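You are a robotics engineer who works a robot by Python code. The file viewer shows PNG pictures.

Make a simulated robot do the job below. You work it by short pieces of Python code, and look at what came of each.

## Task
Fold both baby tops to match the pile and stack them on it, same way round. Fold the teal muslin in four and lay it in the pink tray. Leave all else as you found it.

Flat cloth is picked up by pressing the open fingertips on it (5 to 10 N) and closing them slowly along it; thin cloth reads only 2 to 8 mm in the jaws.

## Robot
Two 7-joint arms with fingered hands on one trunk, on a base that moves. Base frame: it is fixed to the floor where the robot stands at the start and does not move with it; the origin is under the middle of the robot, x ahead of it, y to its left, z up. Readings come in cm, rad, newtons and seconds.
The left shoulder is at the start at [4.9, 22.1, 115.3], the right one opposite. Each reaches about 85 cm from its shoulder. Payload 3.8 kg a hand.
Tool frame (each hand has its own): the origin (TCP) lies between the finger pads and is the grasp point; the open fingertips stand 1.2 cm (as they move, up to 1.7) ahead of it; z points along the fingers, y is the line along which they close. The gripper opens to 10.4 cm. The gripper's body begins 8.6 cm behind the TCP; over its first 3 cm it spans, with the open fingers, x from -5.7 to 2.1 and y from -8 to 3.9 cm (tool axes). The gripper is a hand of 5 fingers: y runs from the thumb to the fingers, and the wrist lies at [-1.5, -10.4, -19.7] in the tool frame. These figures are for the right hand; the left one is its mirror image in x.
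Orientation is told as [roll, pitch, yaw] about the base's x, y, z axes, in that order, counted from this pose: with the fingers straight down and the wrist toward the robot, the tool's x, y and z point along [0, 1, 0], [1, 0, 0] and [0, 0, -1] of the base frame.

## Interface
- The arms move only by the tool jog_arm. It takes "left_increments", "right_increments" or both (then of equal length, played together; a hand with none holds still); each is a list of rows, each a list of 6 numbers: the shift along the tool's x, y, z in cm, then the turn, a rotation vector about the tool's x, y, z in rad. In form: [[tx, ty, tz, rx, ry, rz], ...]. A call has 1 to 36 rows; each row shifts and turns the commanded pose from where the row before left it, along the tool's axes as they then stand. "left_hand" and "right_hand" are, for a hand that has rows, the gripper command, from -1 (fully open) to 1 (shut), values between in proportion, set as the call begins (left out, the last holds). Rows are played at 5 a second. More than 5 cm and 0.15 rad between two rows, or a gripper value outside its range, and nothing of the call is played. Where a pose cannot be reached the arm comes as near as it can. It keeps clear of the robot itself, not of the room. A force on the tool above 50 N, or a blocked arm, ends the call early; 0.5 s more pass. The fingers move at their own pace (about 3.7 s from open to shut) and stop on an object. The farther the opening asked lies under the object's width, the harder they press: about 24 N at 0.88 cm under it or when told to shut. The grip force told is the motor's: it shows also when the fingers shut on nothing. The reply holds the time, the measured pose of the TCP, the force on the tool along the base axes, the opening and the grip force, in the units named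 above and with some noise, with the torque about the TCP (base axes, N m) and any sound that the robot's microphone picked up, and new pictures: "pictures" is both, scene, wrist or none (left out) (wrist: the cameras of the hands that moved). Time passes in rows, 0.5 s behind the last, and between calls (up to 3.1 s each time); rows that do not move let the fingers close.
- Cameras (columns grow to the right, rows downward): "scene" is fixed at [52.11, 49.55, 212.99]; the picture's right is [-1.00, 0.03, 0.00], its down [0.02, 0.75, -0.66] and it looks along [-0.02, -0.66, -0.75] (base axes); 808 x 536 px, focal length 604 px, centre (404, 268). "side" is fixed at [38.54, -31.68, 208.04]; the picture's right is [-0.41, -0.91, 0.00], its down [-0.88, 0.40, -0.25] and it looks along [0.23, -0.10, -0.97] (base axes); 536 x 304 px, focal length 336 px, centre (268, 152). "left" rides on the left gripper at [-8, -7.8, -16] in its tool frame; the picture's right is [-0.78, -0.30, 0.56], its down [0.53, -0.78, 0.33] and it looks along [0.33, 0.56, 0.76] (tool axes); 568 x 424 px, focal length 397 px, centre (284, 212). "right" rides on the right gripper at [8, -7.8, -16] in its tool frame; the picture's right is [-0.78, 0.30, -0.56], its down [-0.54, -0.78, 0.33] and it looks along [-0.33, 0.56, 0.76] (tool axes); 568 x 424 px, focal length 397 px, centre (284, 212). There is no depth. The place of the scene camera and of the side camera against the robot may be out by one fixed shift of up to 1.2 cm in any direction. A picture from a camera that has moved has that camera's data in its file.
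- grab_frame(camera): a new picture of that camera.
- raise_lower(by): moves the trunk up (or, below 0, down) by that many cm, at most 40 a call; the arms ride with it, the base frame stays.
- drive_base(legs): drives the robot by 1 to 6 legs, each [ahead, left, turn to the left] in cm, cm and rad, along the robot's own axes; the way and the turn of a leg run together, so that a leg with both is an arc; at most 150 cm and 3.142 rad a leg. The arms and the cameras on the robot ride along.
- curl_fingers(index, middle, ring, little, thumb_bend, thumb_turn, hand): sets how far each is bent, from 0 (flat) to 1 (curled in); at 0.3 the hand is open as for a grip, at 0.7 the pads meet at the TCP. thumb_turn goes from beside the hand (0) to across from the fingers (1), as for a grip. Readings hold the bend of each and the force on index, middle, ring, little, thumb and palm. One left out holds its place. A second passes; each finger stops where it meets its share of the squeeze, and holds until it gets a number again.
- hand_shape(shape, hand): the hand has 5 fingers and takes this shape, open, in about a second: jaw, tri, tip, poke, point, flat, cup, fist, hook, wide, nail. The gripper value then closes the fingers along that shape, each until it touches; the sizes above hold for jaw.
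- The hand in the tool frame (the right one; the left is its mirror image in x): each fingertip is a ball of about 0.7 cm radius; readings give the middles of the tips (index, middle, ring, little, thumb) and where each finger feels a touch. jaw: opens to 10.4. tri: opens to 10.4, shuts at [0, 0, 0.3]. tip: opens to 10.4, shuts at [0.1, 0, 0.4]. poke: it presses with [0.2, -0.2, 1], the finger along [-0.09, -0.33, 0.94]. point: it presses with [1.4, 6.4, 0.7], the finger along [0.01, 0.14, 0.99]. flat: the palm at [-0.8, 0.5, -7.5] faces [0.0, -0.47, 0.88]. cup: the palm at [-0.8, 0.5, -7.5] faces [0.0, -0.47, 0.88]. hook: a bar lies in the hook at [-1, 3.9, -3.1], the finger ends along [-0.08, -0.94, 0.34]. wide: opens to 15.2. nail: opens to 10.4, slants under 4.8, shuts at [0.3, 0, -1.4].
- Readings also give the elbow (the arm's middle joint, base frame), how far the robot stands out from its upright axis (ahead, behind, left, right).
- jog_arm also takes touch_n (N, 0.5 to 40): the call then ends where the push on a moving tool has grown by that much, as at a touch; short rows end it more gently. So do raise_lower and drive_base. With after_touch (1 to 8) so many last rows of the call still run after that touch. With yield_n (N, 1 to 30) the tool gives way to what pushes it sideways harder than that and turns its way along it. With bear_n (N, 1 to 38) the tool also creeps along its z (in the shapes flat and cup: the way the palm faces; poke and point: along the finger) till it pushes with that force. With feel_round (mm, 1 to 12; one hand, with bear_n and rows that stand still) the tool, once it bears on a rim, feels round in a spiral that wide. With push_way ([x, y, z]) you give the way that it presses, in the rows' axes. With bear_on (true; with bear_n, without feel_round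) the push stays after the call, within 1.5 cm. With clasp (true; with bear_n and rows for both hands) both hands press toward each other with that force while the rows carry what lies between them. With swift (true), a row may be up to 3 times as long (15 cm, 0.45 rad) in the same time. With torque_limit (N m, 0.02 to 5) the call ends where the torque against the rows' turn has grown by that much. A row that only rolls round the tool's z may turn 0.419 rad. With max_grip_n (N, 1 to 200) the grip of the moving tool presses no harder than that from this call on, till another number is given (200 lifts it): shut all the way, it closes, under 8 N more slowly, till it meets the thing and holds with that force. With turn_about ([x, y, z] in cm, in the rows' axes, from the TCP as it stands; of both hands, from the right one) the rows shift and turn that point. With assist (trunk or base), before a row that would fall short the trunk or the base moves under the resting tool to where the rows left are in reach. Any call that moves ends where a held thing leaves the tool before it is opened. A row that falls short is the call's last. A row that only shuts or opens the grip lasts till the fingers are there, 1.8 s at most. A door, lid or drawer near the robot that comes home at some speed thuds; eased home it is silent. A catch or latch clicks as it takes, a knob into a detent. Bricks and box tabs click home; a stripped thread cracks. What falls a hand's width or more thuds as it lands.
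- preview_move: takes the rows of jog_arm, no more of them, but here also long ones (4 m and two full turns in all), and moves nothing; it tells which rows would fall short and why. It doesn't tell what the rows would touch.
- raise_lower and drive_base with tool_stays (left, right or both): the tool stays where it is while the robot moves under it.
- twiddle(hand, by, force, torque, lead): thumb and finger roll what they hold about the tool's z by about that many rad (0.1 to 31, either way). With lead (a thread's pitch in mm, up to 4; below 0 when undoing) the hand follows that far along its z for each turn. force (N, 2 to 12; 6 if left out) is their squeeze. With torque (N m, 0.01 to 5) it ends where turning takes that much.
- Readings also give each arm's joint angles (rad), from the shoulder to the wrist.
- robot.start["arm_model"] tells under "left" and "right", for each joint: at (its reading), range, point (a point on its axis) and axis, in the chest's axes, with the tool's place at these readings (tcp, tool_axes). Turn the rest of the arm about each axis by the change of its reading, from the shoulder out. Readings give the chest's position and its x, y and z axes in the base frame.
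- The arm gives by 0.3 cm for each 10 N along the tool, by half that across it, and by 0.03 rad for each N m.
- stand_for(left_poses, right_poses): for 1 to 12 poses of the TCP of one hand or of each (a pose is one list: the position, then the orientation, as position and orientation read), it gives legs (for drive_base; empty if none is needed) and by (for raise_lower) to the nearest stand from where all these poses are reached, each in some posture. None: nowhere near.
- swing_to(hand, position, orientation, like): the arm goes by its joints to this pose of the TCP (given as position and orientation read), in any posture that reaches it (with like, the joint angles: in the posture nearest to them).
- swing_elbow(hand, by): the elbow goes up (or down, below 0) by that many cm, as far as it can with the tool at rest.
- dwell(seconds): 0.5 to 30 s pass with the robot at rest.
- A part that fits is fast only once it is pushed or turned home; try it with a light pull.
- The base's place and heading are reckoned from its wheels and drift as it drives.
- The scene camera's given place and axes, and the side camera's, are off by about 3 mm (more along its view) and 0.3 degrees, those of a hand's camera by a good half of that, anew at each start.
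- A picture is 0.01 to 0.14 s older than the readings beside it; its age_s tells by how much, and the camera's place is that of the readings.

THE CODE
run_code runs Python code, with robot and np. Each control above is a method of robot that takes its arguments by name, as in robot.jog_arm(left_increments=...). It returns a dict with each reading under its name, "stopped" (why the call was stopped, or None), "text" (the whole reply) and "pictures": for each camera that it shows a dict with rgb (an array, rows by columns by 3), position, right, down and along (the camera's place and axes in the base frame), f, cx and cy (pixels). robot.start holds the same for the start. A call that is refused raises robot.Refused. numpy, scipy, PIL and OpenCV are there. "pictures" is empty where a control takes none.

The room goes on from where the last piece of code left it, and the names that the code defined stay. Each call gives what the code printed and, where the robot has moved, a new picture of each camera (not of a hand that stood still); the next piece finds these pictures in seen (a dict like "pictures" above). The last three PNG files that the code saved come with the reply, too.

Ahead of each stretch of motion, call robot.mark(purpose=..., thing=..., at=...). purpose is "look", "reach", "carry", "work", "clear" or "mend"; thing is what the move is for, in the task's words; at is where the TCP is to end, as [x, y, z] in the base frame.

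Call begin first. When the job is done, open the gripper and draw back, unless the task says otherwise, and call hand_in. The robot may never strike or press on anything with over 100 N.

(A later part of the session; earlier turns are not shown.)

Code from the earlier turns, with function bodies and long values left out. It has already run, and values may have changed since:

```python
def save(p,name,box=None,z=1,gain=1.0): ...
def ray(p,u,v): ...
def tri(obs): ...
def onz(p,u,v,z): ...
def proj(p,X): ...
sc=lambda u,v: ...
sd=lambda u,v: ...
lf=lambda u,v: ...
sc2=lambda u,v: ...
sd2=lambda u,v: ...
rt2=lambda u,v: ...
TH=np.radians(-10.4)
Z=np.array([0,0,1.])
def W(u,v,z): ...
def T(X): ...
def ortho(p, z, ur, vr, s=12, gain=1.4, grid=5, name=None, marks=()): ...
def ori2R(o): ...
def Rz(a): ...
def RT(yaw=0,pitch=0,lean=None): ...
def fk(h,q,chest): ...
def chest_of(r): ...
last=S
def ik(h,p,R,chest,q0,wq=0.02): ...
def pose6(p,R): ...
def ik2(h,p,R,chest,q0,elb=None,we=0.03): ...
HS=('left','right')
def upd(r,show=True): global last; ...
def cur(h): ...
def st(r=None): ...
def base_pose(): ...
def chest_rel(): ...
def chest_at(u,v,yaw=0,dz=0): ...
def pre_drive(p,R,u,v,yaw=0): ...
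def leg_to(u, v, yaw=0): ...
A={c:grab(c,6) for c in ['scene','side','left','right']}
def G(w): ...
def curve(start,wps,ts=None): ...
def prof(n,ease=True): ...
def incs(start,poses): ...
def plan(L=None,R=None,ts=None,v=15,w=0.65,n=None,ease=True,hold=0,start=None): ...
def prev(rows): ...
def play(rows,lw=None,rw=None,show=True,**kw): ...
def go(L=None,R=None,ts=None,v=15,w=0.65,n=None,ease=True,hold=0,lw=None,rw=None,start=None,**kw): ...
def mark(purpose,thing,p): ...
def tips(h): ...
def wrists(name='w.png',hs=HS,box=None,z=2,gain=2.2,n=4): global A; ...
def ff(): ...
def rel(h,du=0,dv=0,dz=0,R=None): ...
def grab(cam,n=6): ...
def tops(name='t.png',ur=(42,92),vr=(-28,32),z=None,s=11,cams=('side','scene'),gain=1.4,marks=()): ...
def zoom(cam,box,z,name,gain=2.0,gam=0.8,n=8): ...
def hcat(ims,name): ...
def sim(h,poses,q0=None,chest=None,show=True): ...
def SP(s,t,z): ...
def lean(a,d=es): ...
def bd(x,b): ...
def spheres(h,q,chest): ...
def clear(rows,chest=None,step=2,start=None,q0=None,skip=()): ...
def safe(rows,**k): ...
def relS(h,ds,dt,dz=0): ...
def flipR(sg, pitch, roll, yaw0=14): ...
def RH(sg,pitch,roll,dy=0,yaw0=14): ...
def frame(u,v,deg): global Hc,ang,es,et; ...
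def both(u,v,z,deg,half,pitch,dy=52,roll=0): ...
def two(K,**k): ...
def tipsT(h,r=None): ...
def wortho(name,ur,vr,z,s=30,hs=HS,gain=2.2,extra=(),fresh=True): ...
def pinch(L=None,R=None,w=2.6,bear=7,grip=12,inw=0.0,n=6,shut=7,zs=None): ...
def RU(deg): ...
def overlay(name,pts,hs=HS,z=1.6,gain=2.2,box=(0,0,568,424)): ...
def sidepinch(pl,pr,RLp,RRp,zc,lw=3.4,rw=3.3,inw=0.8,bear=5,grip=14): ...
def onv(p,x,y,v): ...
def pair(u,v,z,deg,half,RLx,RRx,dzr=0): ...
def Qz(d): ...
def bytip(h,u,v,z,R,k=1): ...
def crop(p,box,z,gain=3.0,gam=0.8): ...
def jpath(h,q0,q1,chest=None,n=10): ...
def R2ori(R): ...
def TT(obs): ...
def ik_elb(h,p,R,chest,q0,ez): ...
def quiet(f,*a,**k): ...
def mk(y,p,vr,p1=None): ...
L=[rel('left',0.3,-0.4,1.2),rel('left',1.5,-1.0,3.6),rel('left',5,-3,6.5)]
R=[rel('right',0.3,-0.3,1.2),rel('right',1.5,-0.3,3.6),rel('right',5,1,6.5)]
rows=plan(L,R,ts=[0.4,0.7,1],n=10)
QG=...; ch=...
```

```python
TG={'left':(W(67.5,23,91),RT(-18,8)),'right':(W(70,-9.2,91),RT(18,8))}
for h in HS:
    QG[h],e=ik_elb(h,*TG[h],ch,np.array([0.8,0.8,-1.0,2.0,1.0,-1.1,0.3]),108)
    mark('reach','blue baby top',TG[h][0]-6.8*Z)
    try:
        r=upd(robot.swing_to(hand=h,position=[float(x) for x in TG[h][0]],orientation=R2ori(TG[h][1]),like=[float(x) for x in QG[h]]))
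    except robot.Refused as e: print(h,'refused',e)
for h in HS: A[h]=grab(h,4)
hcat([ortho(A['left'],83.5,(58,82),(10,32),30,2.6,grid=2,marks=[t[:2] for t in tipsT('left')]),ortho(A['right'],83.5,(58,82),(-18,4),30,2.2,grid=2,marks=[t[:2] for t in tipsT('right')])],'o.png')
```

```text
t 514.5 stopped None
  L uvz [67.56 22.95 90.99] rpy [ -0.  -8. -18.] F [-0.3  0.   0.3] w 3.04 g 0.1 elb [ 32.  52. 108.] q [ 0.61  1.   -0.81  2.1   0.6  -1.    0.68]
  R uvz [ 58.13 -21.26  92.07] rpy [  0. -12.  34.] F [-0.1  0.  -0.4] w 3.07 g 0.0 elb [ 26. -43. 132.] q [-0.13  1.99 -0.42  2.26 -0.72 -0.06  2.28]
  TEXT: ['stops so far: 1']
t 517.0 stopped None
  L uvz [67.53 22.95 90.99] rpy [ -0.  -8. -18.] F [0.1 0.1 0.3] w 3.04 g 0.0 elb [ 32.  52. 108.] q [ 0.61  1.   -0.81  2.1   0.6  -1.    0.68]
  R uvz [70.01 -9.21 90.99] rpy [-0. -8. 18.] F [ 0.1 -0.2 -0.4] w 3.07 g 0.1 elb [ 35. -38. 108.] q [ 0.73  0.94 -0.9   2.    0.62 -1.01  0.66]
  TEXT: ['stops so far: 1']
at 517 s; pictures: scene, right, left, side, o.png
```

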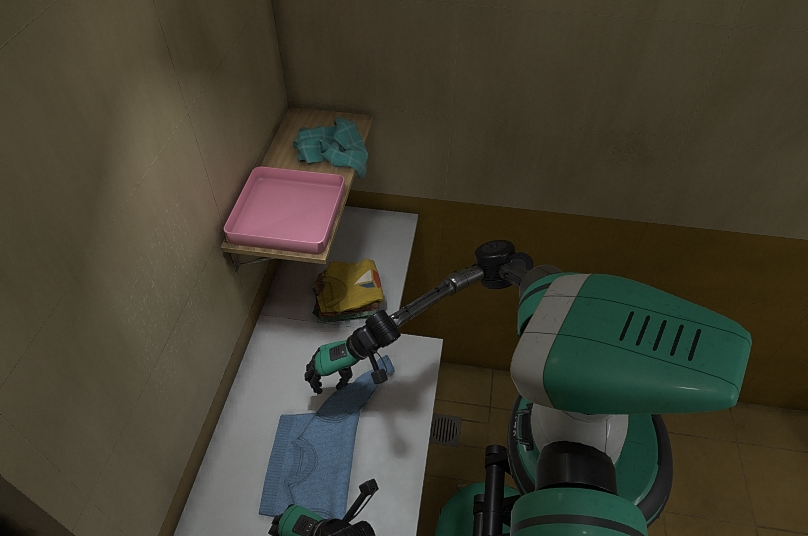

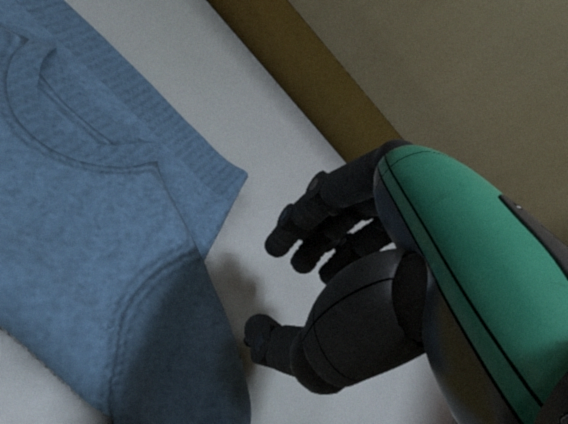

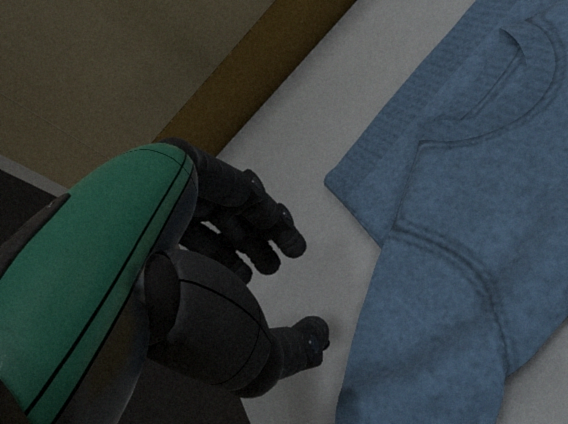

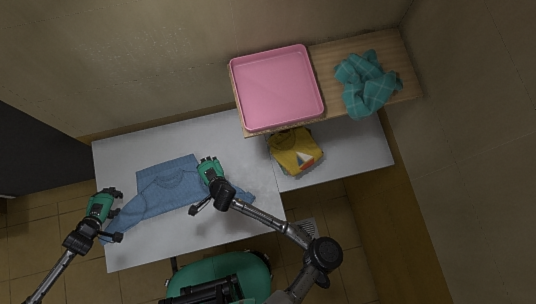

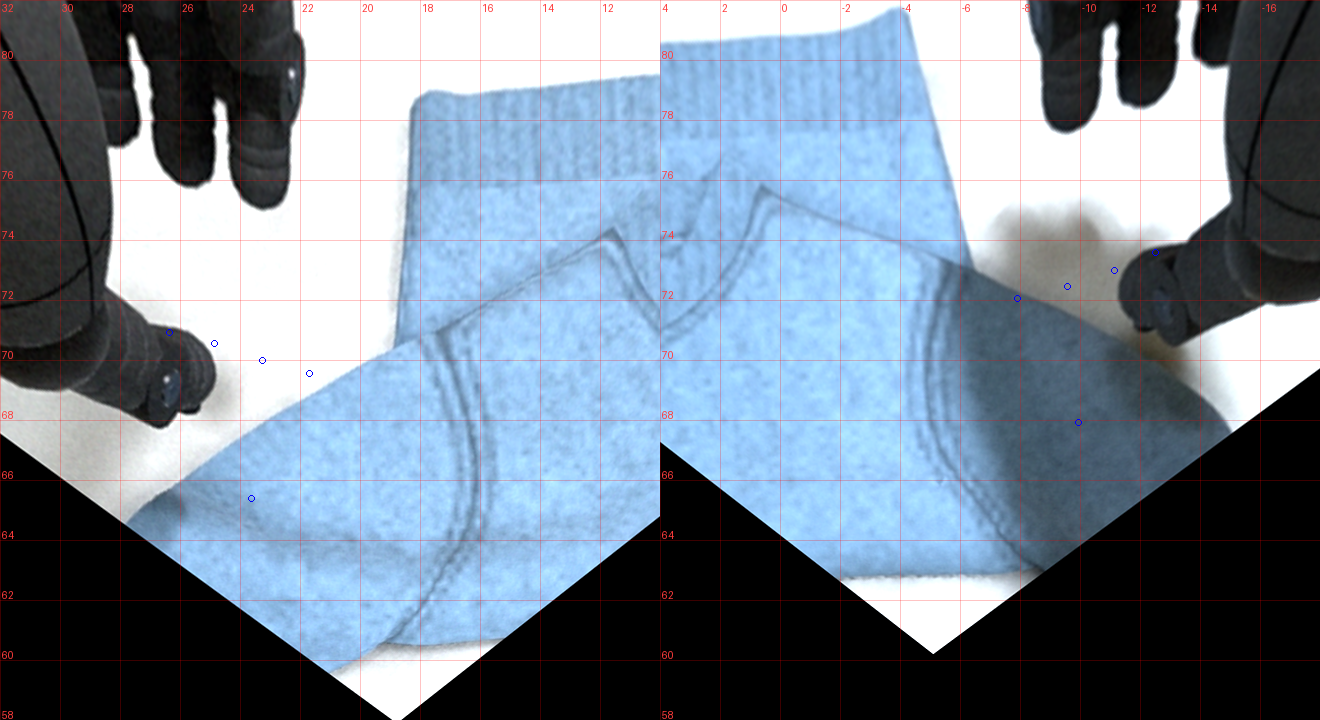

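```python
RLp,RRp=RT(-6,1),RT(8,1)
rows=plan([(W(67.3,21.8,86),RLp)],[(W(70.05,-9.6,86),RRp)],n=6)
if safe(rows,skip=('table',)):
    play(rows,show=False)
    pinch(L=[(W(67.3,21.8,84.4),RLp)],R=[(W(70.05,-9.6,84.4),RRp)],w=3.0,bear=6,grip=13,n=4,shut=8)
    print(last['left_fingertips'],last['right_fingertips'])
    L=[(W(66.4,21.7,88),RT(-7,4)),(W(64.6,21.6,90),RT(-8,9))]
    R=[(W(69.1,-9.7,88.1),RT(10,4)),(W(67.2,-9.8,90.2),RT(13,9))]
    mark('work','blue baby top',W(56.2,-10.7,85.7))
    rows=plan(L,R,ts=[0.55,1],n=6)
    if safe(rows,skip=('table',)):
        play(rows)
        print(last['left_fingertips'],last['right_fingertips'])
        wrists('w.png',box=(0,0,568,424),z=1.4,gain=2.4,n=3)
```

```text
clearance left {} ikerr 0.0
 clearance right {} ikerr 0.0
preview 6 rows: every row is in reach
left fingertips at the last pose, as now bent (base frame): [[72.0, 8.2, 85.6], [72.5, 9.8, 85.6], [73.1, 11.3, 86.0], [73.6, 12.8, 87.3], [67.9, 10.0, 85.7]]
right fingertips at the last pose, as now bent (base frame): [[69.4, -21.6, 85.7], [69.3, -23.3, 85.7], [69.4, -25.0, 86.1], [69.5, -26.4, 87.3], [64.9, -22.0, 85.7]]
contact {'left': (array([67.28, 21.8 , 83.96]), 2.85), 'right': (array([70.1 , -9.63, 83.95]), 2.98)}
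t 524.1 stopped None
  L uvz [67.26 21.73 83.94] rpy [-0. -1. -6.] F [-0.3  0.1  5.8] w 0.0 g 12.6 elb [ 34.  48. 103.] q [ 0.57  0.81 -0.88  1.95  0.4  -1.15  0.86]
  R uvz [70.   -9.6  83.99] rpy [ 0. -1.  8.] F [-0.8 -0.2  6.3] w 0.0 g 12.4 elb [ 35. -35. 105.] q [ 0.68  0.81 -0.94  1.85  0.49 -1.09  0.8 ]
  TEXT: ["left joints allow a turn about the tool's z of: [3.491, -1.745]", "right joints allow a turn about the tool's z of: [1.396, -3.316]", 'stops so far: 1']
[[-0.52, 0.41, 0.54], [1.22, 0.26, 0.52], [2.81, 0.04, 0.1], [4.26, 0.18, -1.19], [0.1, -0.6, 0.35]] [[0.76, 0.43, 0.5], [-1.16, 0.67, 0.52], [-2.81, 0.01, -0.04], [-4.31, 0.23, -1.22], [-0.01, -0.69, 0.36]]
 clearance left {} ikerr 0.0
 clearance right {} ikerr 0.0
preview 6 rows: every row is in reach
left fingertips at the last pose, as now bent (base frame): [[67.8, 8.9, 89.2], [68.2, 10.7, 89.2], [68.4, 12.3, 89.5], [68.9, 13.7, 90.8], [67.0, 9.9, 89.1]]
right fingertips at the last pose, as now bent (base frame): [[64.9, -21.0, 89.4], [65.1, -22.8, 89.4], [64.5, -24.6, 89.9], [64.6, -26.1, 91.1], [63.7, -21.8, 89.4]]
t 525.7 stopped None
  L uvz [64.7  21.64 89.65] rpy [-0. -9. -8.] F [0.2 0.1 0.1] w 0.0 g 13.0 elb [ 31.  51. 105.] q [ 0.51  0.94 -0.82  2.21  0.34 -1.16  0.94]
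  R uvz [67.28 -9.76 89.87] rpy [-0. -8. 13.] F [ 0.1  0.3 -0.8] w 0.0 g 12.2 elb [ 33. -39. 107.] q [ 0.62  0.98 -0.87  2.11  0.48 -1.04  0.81]
  TEXT: ["left joints allow a turn about the tool's z of: [3.84, -1.047]", "right joints allow a turn about the tool's z of: [1.222, -3.665]", 'stops so far: 1']
[[-0.52, 0.41, 0.54], [1.22, 0.26, 0.52], [2.81, 0.04, 0.1], [4.26, 0.18, -1.19], [0.1, -0.6, 0.35]] [[0.76, 0.43, 0.5], [-1.02, 0.48, 0.6], [-2.81, 0.01, -0.04], [-4.31, 0.23, -1.22], [-0.01, -0.69, 0.36]]
at 526 s; pictures: scene, right, left, side, w.png
```

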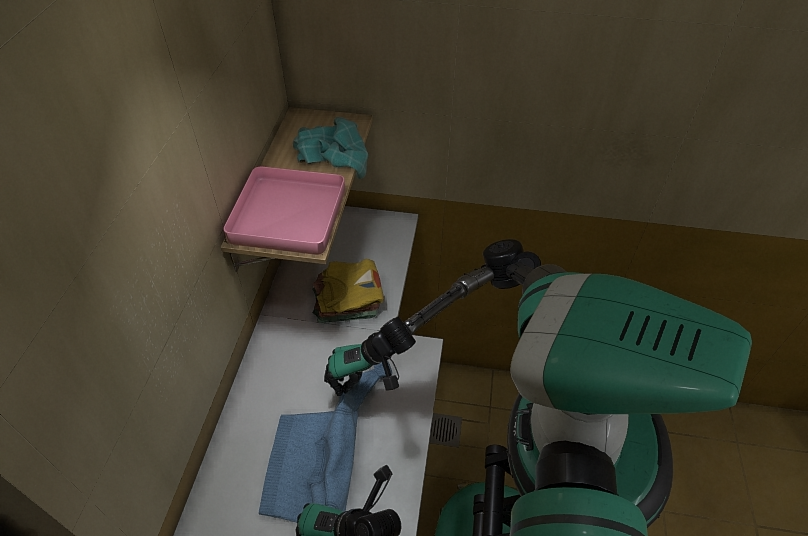

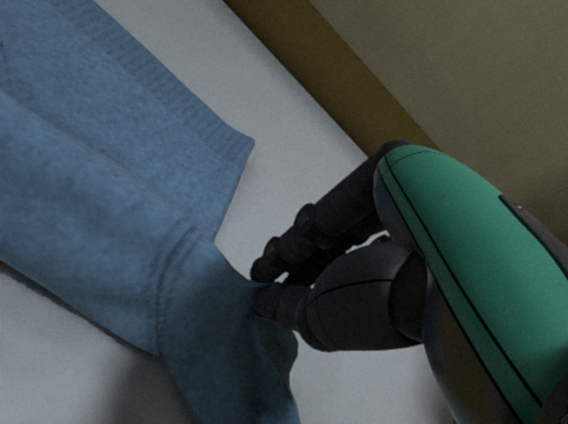

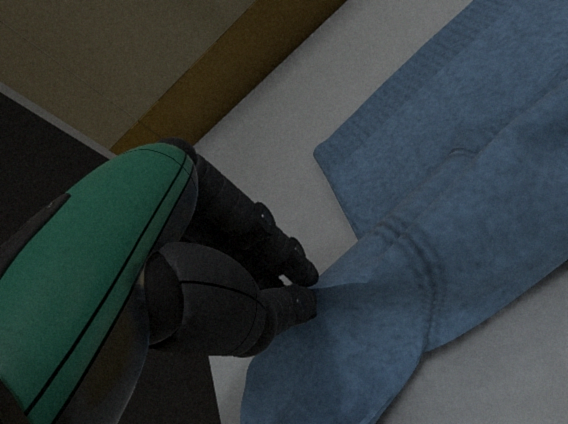

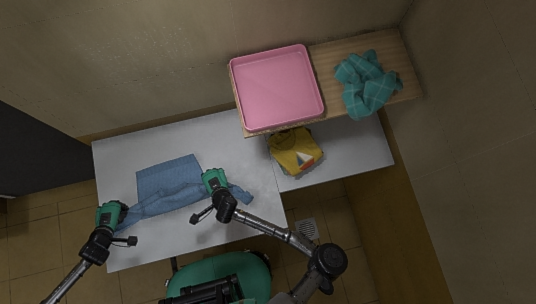

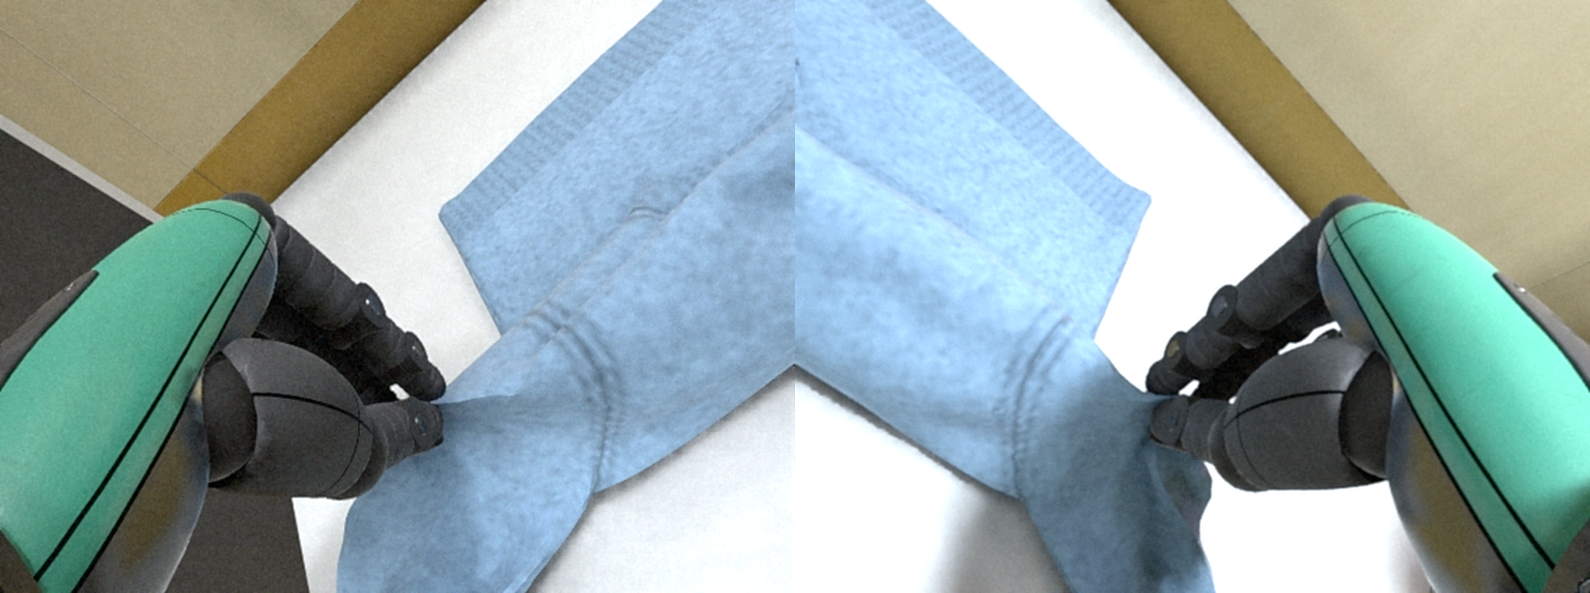

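```python
L=[(W(60.8,21.4,90.8),RT(-13,20)),(W(56.3,21.0,89.2),RT(-22,36)),(W(53.8,20.6,86.4),RT(-28,48))]
R=[(W(63.3,-10.0,91.1),RT(19,20)),(W(58.5,-10.3,89.5),RT(29,36)),(W(55.6,-10.3,86.4),RT(36,48))]
rows=plan(L,R,ts=[0.33,0.68,1],w=0.7)
print(len(rows['left']))
if safe(rows,skip=('table',)):
    play(rows)
    print(last['left_fingertips'],last['right_fingertips'])
    wrists('w.png',box=(0,0,568,424),z=1.4,gain=2.4,n=3)
    tops('t.png',ur=(42,86),vr=(-26,38),s=12,z=83.6,gain=1.8)
```

```text
10
 clearance left {} ikerr 0.0
 clearance right {} ikerr 0.0
preview 10 rows: every row is in reach
left fingertips at the last pose, as now bent (base frame): [[56.7, 9.7, 86.3], [57.7, 11.2, 86.2], [58.4, 12.7, 86.3], [58.7, 14.4, 87.3], [56.5, 10.8, 85.6]]
right fingertips at the last pose, as now bent (base frame): [[53.1, -19.2, 86.4], [53.9, -20.9, 86.4], [54.0, -22.7, 86.4], [53.9, -24.4, 87.3], [52.6, -20.3, 85.6]]
t 528.6 stopped None
  L uvz [53.72 20.64 86.39] rpy [  0. -48. -28.] F [ 0.2 -0.5  0.5] w 0.0 g 12.7 elb [ 20.  55. 110.] q [-0.26  1.21 -0.74  2.23 -1.61 -0.64  2.27]
  R uvz [ 55.6  -10.32  86.3 ] rpy [ -0. -48.  36.] F [ 0.2  0.2 -0.9] w 0.0 g 13.0 elb [ 19. -43. 110.] q [-0.38  1.23 -0.49  2.12 -2.04 -0.48  2.77]
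  TEXT: ["left joints allow a turn about the tool's z of: [1.047, -2.618]", "right joints allow a turn about the tool's z of: [2.793, -0.524]", 'stops so far: 1']
[[-0.68, 0.45, 0.47], [1.22, 0.26, 0.52], [2.81, 0.04, 0.1], [4.26, 0.18, -1.19], [0.1, -0.6, 0.35]] [[0.81, 0.4, 0.47], [-1.02, 0.48, 0.6], [-2.81, 0.01, -0.04], [-4.31, 0.23, -1.22], [-0.01, -0.69, 0.36]]
at 529 s; pictures: scene, right, left, side, w.png, t.png
```

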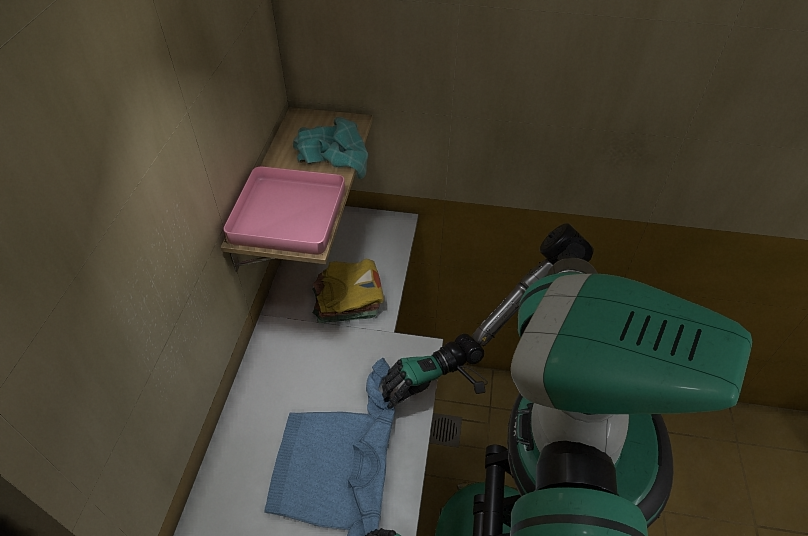

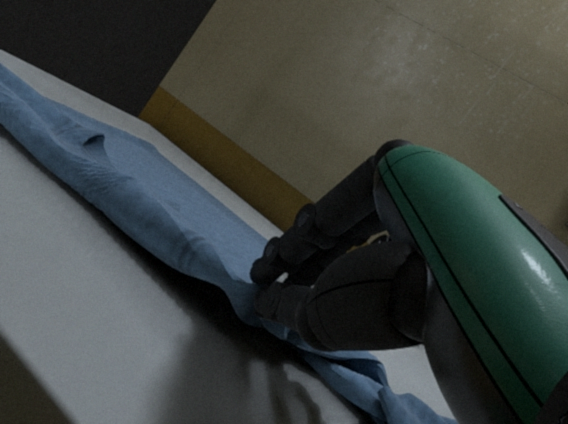

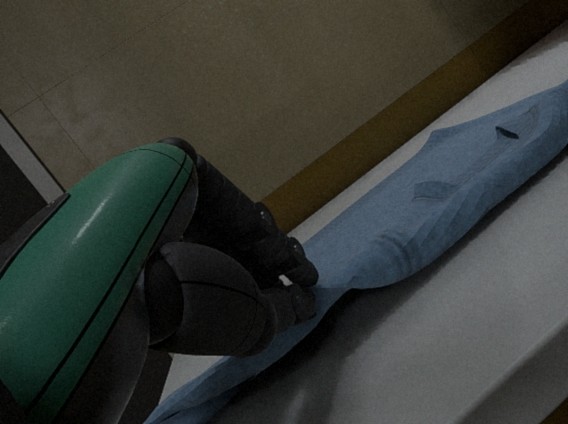

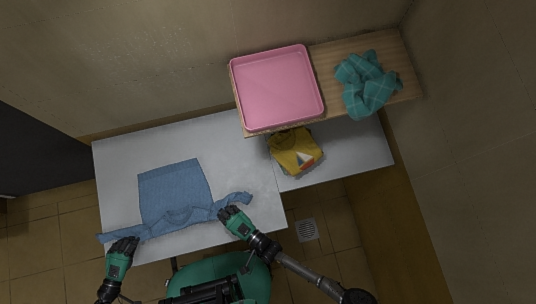

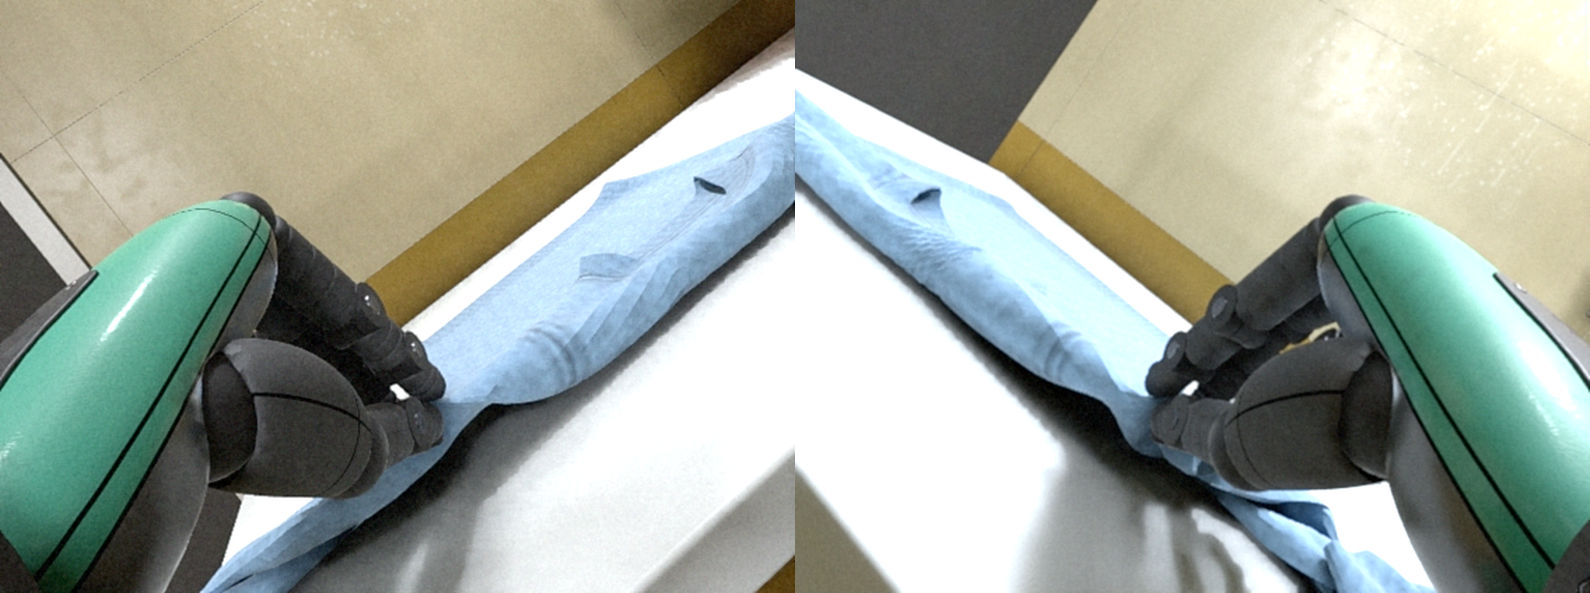

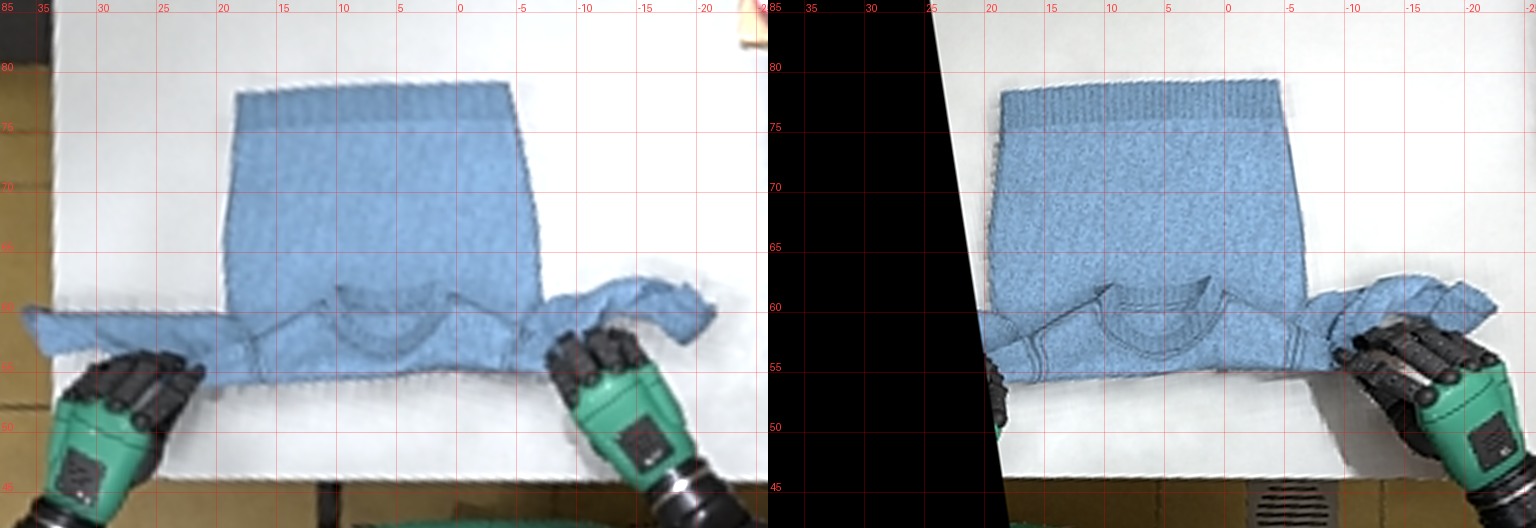

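```python
for c in('scene','side','left','right'): A[c]=grab(c,8)
crop(A['left'],(330,60,568,300),5,gain=3.6,gam=1.2).save('y.png')
crop(A['right'],(0,60,238,300),5,gain=2.4,gam=1.2).save('w.png')
ortho(A['scene'],84,(50,68),(-10,22),40,2.2,grid=2).save('o.png')
```

```text
at 529 s; pictures: y.png, w.png, o.png
```

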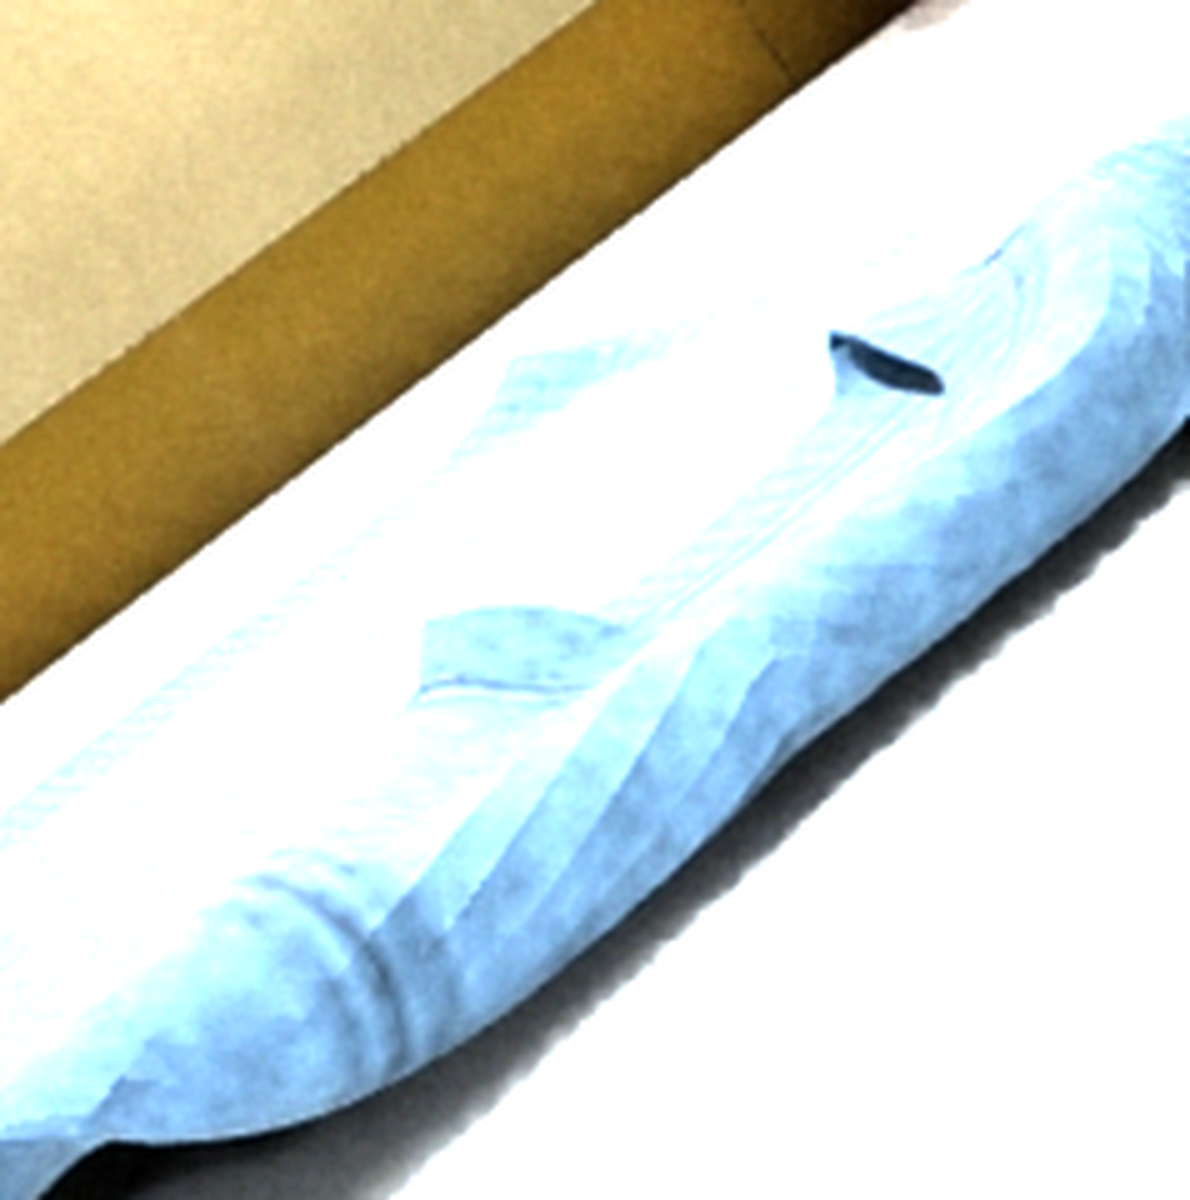

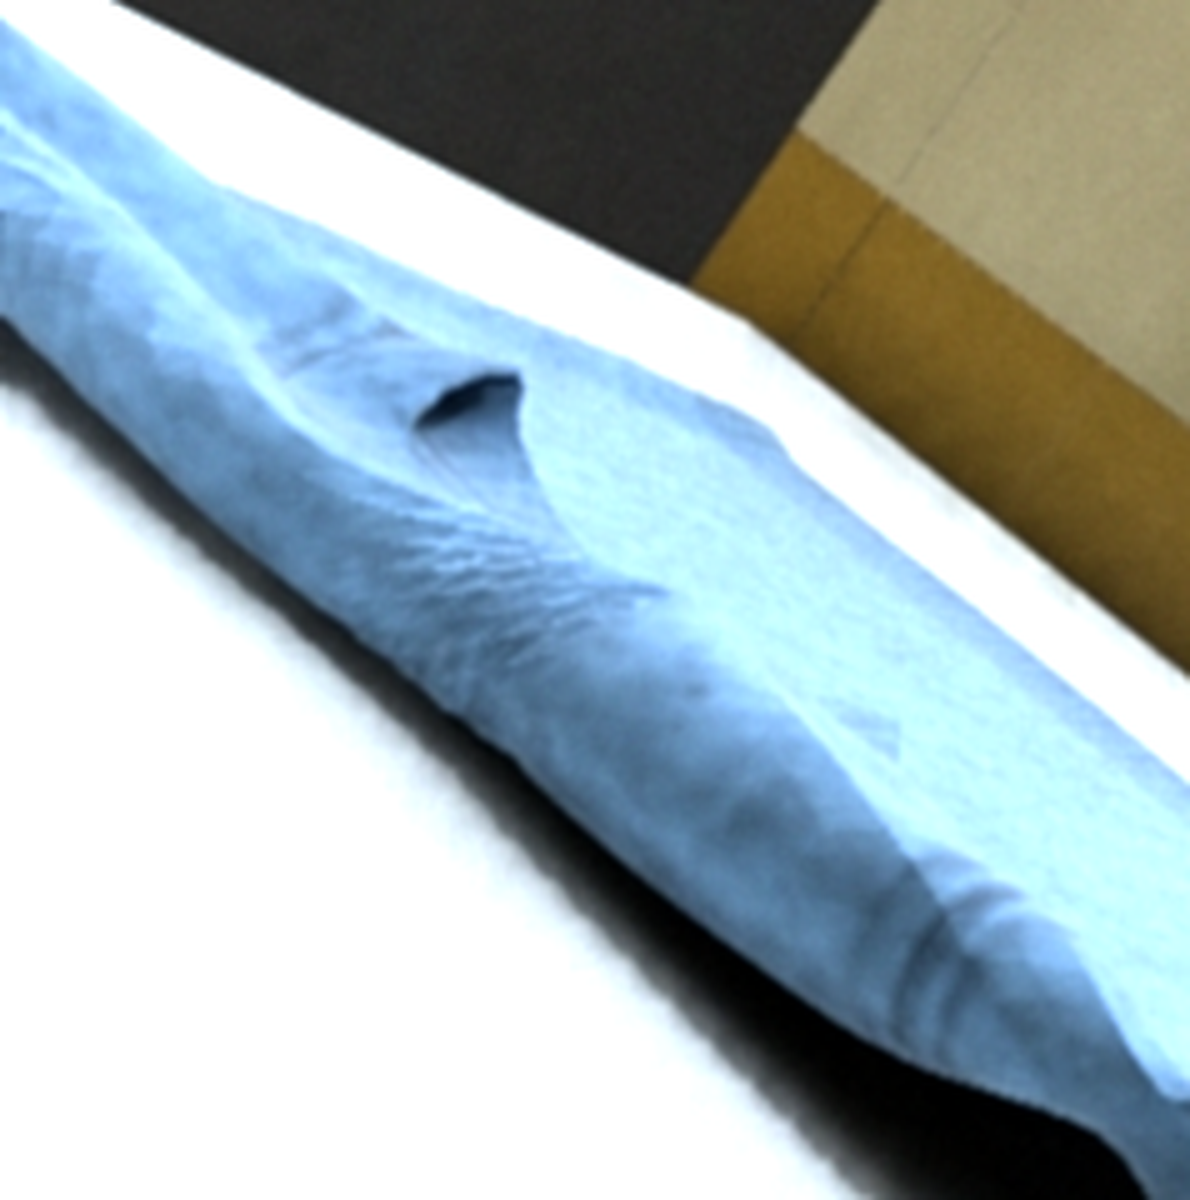

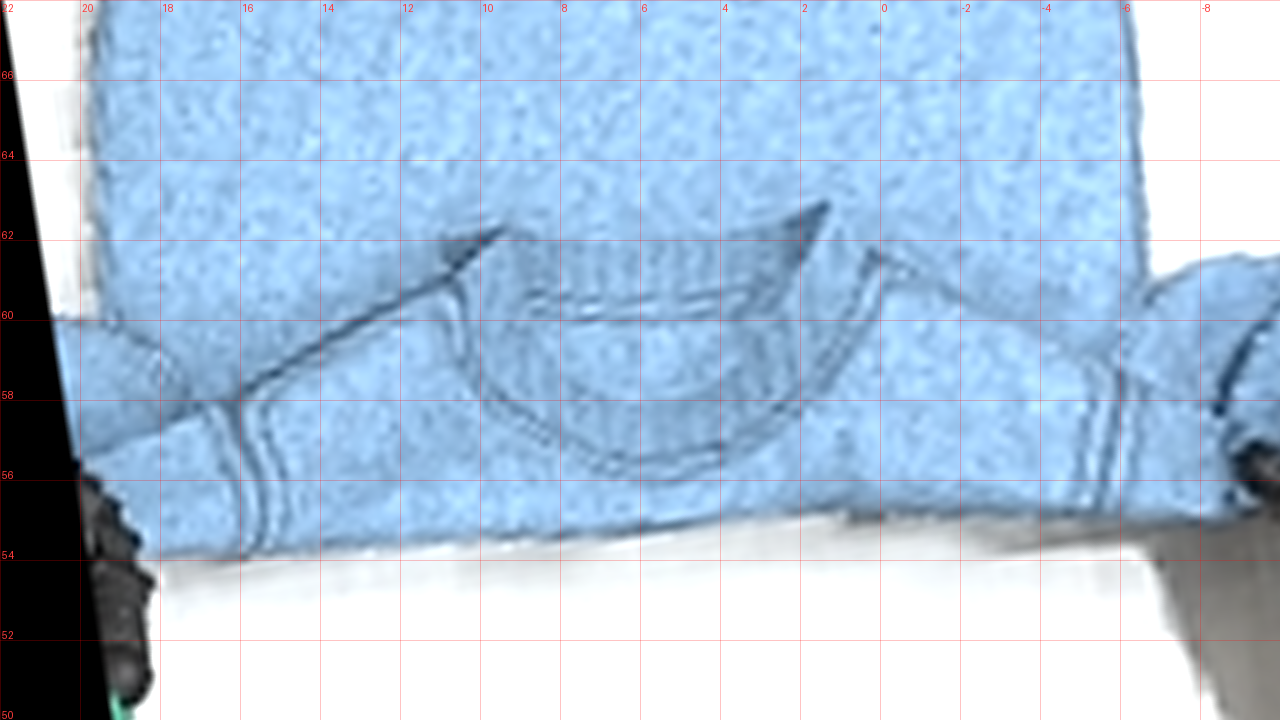

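```python
def sc(u,v,z=84): return (A['scene'],*proj(A['scene'],W(u,v,z)))
lf=lambda x,y:(A['left'],330+x/5,60+y/5)
rt=lambda x,y:(A['right'],x/5,60+y/5)
print('tipL',TT([lf(427,620),rt(521,378),sc(62.3,9.4)]))
print('baseL',TT([lf(420,692),rt(352,292),sc(61,11)]))
print('tipR',TT([lf(831,335),rt(900,722),sc(62.9,1.3)]))
print('tipL lr',TT([lf(427,620),rt(521,378)]),'tipR lr',TT([lf(831,335),rt(900,722)]))
```

```text
tipL (array([62.2,  9. , 84.4]), [0.47, 0.24, 0.51])
baseL (array([60.6, 10.6, 84.2]), [0.64, 0.29, 0.57])
tipR (array([62.8,  0.6, 83.8]), [0.55, 0.43, 0.59])
tipL lr (array([61.9,  8.6, 84.5]), [0.17, 0.17]) tipR lr (array([62.5,  0.3, 84. ]), [0.33, 0.33])
at 529 s; pictures: none, as the robot has not moved
```

```python
mark('reach','blue baby top',W(60.5,9.6,84.6))
Rc=RH(-1,1,10,20,2)
L=[(W(53.3,20.8,87.2),RT(-29,45)),(W(53.6,19.5,90.5),RT(-36,30)),(W(57.5,13.5,91),RH(-1,10,7,34,2)),(W(60,10,88.6),Rc)]
rows=plan(L,None,ts=[0.25,0.47,0.76,1],w=0.7,n=18,ease=False)
a=np.array(rows['left']);print(np.linalg.norm(a[:,:3],axis=1).max(),np.linalg.norm(a[:,3:],axis=1).max())
if safe(rows,skip=('table',)):
    play(rows,lw=3.0)
    A['left']=grab('left',8)
    ortho(A['left'],84,(52,68),(0,22),50,2.8,grid=2,marks=[t[:2] for t in tipsT('left')]).save('o.png')
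    tops('t.png',ur=(42,86),vr=(-26,38),s=12,z=83.6,gain=1.8)
```

```text
1.6717548882445703 0.08033503686402835
 clearance left {} ikerr 0.0
preview 18 rows: every row is in reach
left fingertips at the last pose, as now bent (base frame): [[60.4, -1.6, 88.0], [62.1, -1.0, 88.3], [63.5, -0.5, 89.0], [64.8, -0.3, 90.5], [60.9, -0.3, 88.2]]
t 532.8 stopped None
  L uvz [60.    9.93 88.6 ] rpy [ 10.  -5. -69.] F [ 0.1 -0.4  0. ] w 3.1 g 0.2 elb [ 38.  49. 108.] q [ 0.91  0.87 -1.22  2.09  0.94 -0.85 -0.07]
  R uvz [ 55.63 -10.33  86.3 ] rpy [ -0. -48.  36.] F [ 0.2  0.1 -0.5] w 0.0 g 13.6 elb [ 19. -43. 110.] q [-0.38  1.23 -0.49  2.12 -2.03 -0.48  2.77]
  TEXT: ["left joints allow a turn about the tool's z of: [3.316, -2.269]", 'stops so far: 1']
at 533 s; pictures: scene, left, side, o.png, t.png
```

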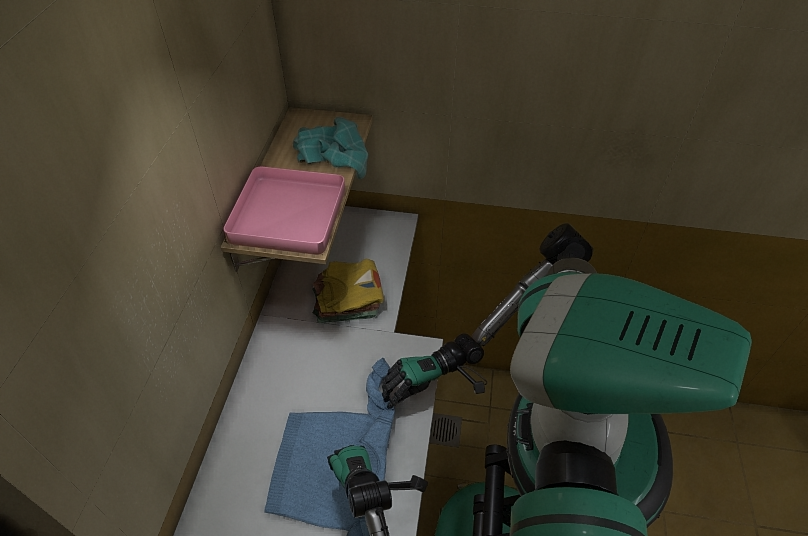

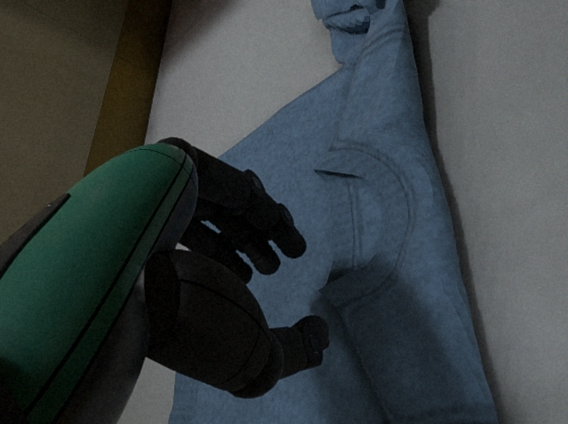

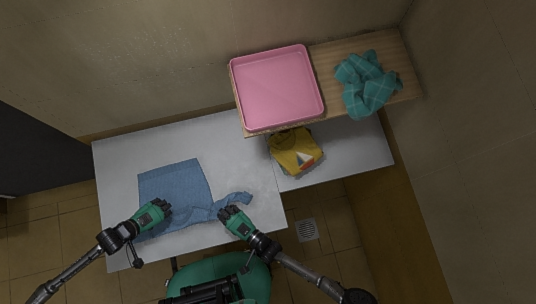

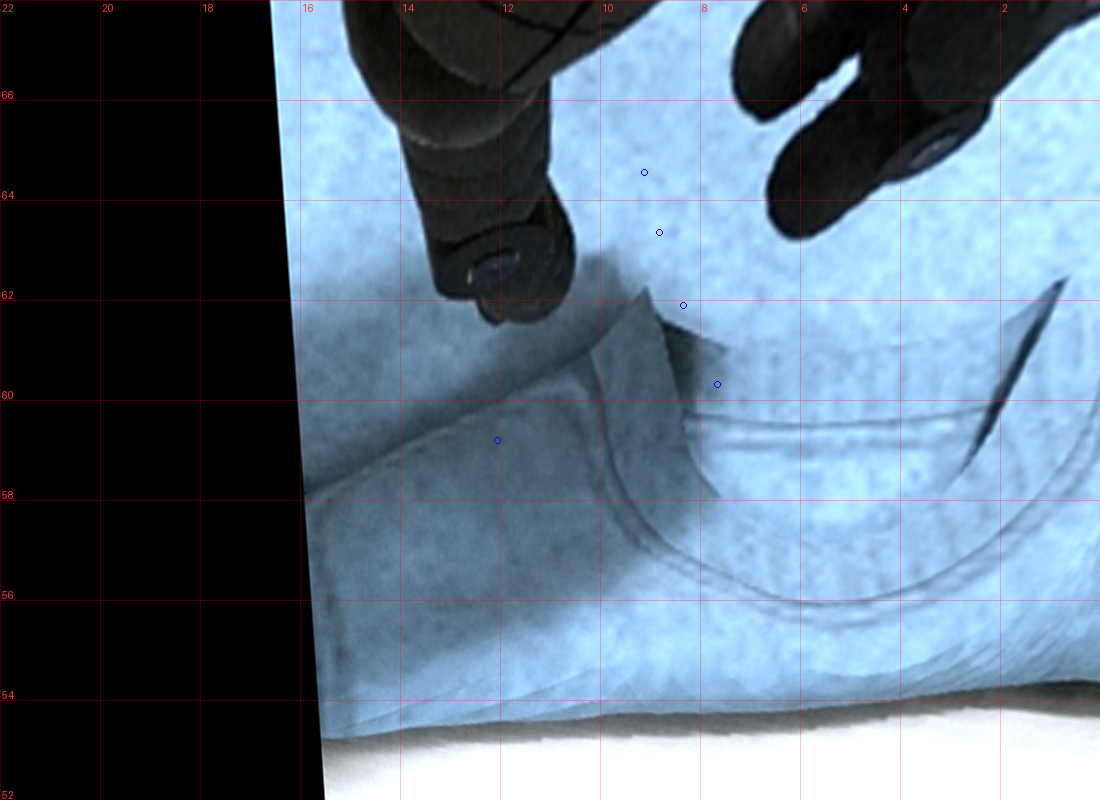

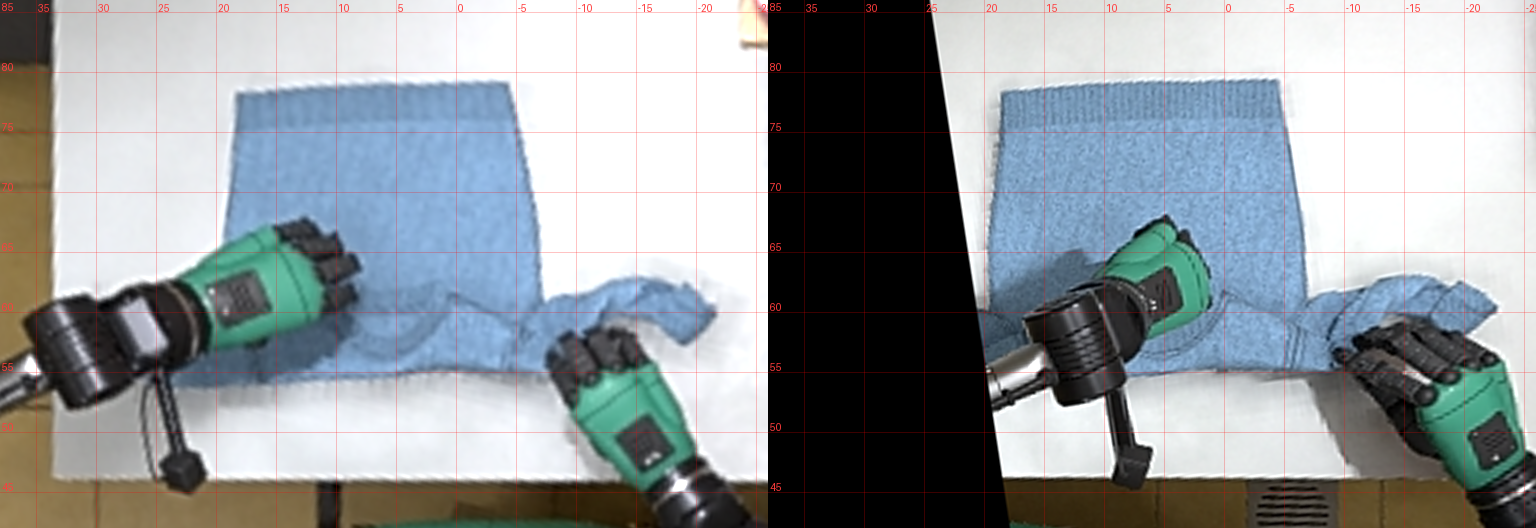

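```python
rows=plan([(W(59.6,9.25,85.8),Rc)],None,n=4)
play(rows,show=False)
pinch(L=[(W(59.6,9.25,84.8),Rc)],w=3.0,bear=2.5,grip=12,n=3,shut=8)
print(last['left_fingertips'])
mark('work','blue baby top',W(47.8,9.5,85.5))
rows=plan([rel('left',-0.8,0,2),rel('left',-2.8,0,4,RH(-1,2,18,20,2))],None,n=5)
if safe(rows,skip=('table',)):
    play(rows)
    print(last['left_fingertips'])
    wrists('w.png',box=(0,0,568,424),z=1.4,gain=2.4,n=4)
    tops('t.png',ur=(42,86),vr=(-26,38),s=12,z=83.6,gain=1.8)
```

```text
contact {'left': (array([59.64,  9.24, 84.32]), 3.1)}
t 538.8 stopped None
  L uvz [59.64  9.24 84.08] rpy [  9.  -5. -69.] F [-0.1 -0.2  1.9] w 0.0 g 11.4 elb [ 37.  48. 106.] q [ 0.84  0.83 -1.26  2.02  0.85 -0.78 -0.08]
  R uvz [ 55.63 -10.34  86.29] rpy [ -0. -48.  36.] F [ 0.2  0.3 -0.4] w 0.0 g 13.6 elb [ 19. -43. 110.] q [-0.38  1.23 -0.49  2.12 -2.03 -0.48  2.77]
  TEXT: ["left joints allow a turn about the tool's z of: [3.316, -2.443]", 'stops so far: 1']
[[-0.51, 0.23, 0.42], [1.2, -0.02, 0.43], [2.79, -0.06, 0.02], [4.29, 0.09, -1.24], [0.2, -0.38, 0.13]]
 clearance left {} ikerr 0.0
preview 5 rows: every row is in reach
left fingertips at the last pose, as now bent (base frame): [[57.3, -1.5, 87.6], [58.8, -1.0, 88.0], [60.2, -0.6, 88.9], [61.2, -0.3, 90.5], [57.8, -0.9, 87.9]]
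t 540.3 stopped None
  L uvz [56.81  9.22 88.06] rpy [ 17.  -8. -69.] F [ 0.4 -0.2  0.2] w 0.0 g 3.1 elb [ 35.  50. 107.] q [ 0.77  0.92 -1.22  2.25  0.58 -0.83  0.09]
  R uvz [ 55.64 -10.34  86.29] rpy [ -0. -48.  36.] F [ 0.1  0.2 -0.6] w 0.0 g 13.3 elb [ 19. -43. 110.] q [-0.38  1.23 -0.49  2.12 -2.03 -0.48  2.77]
  TEXT: ["left joints allow a turn about the tool's z of: [4.014, -2.443]", 'stops so far: 1']
[[-0.52, 0.44, 0.47], [1.05, 0.28, 0.39], [2.79, 0.29, 0.05], [4.28, 0.47, -1.24], [0.1, -0.4, 0.18]]
at 540 s; pictures: scene, left, side, w.png, t.png
```

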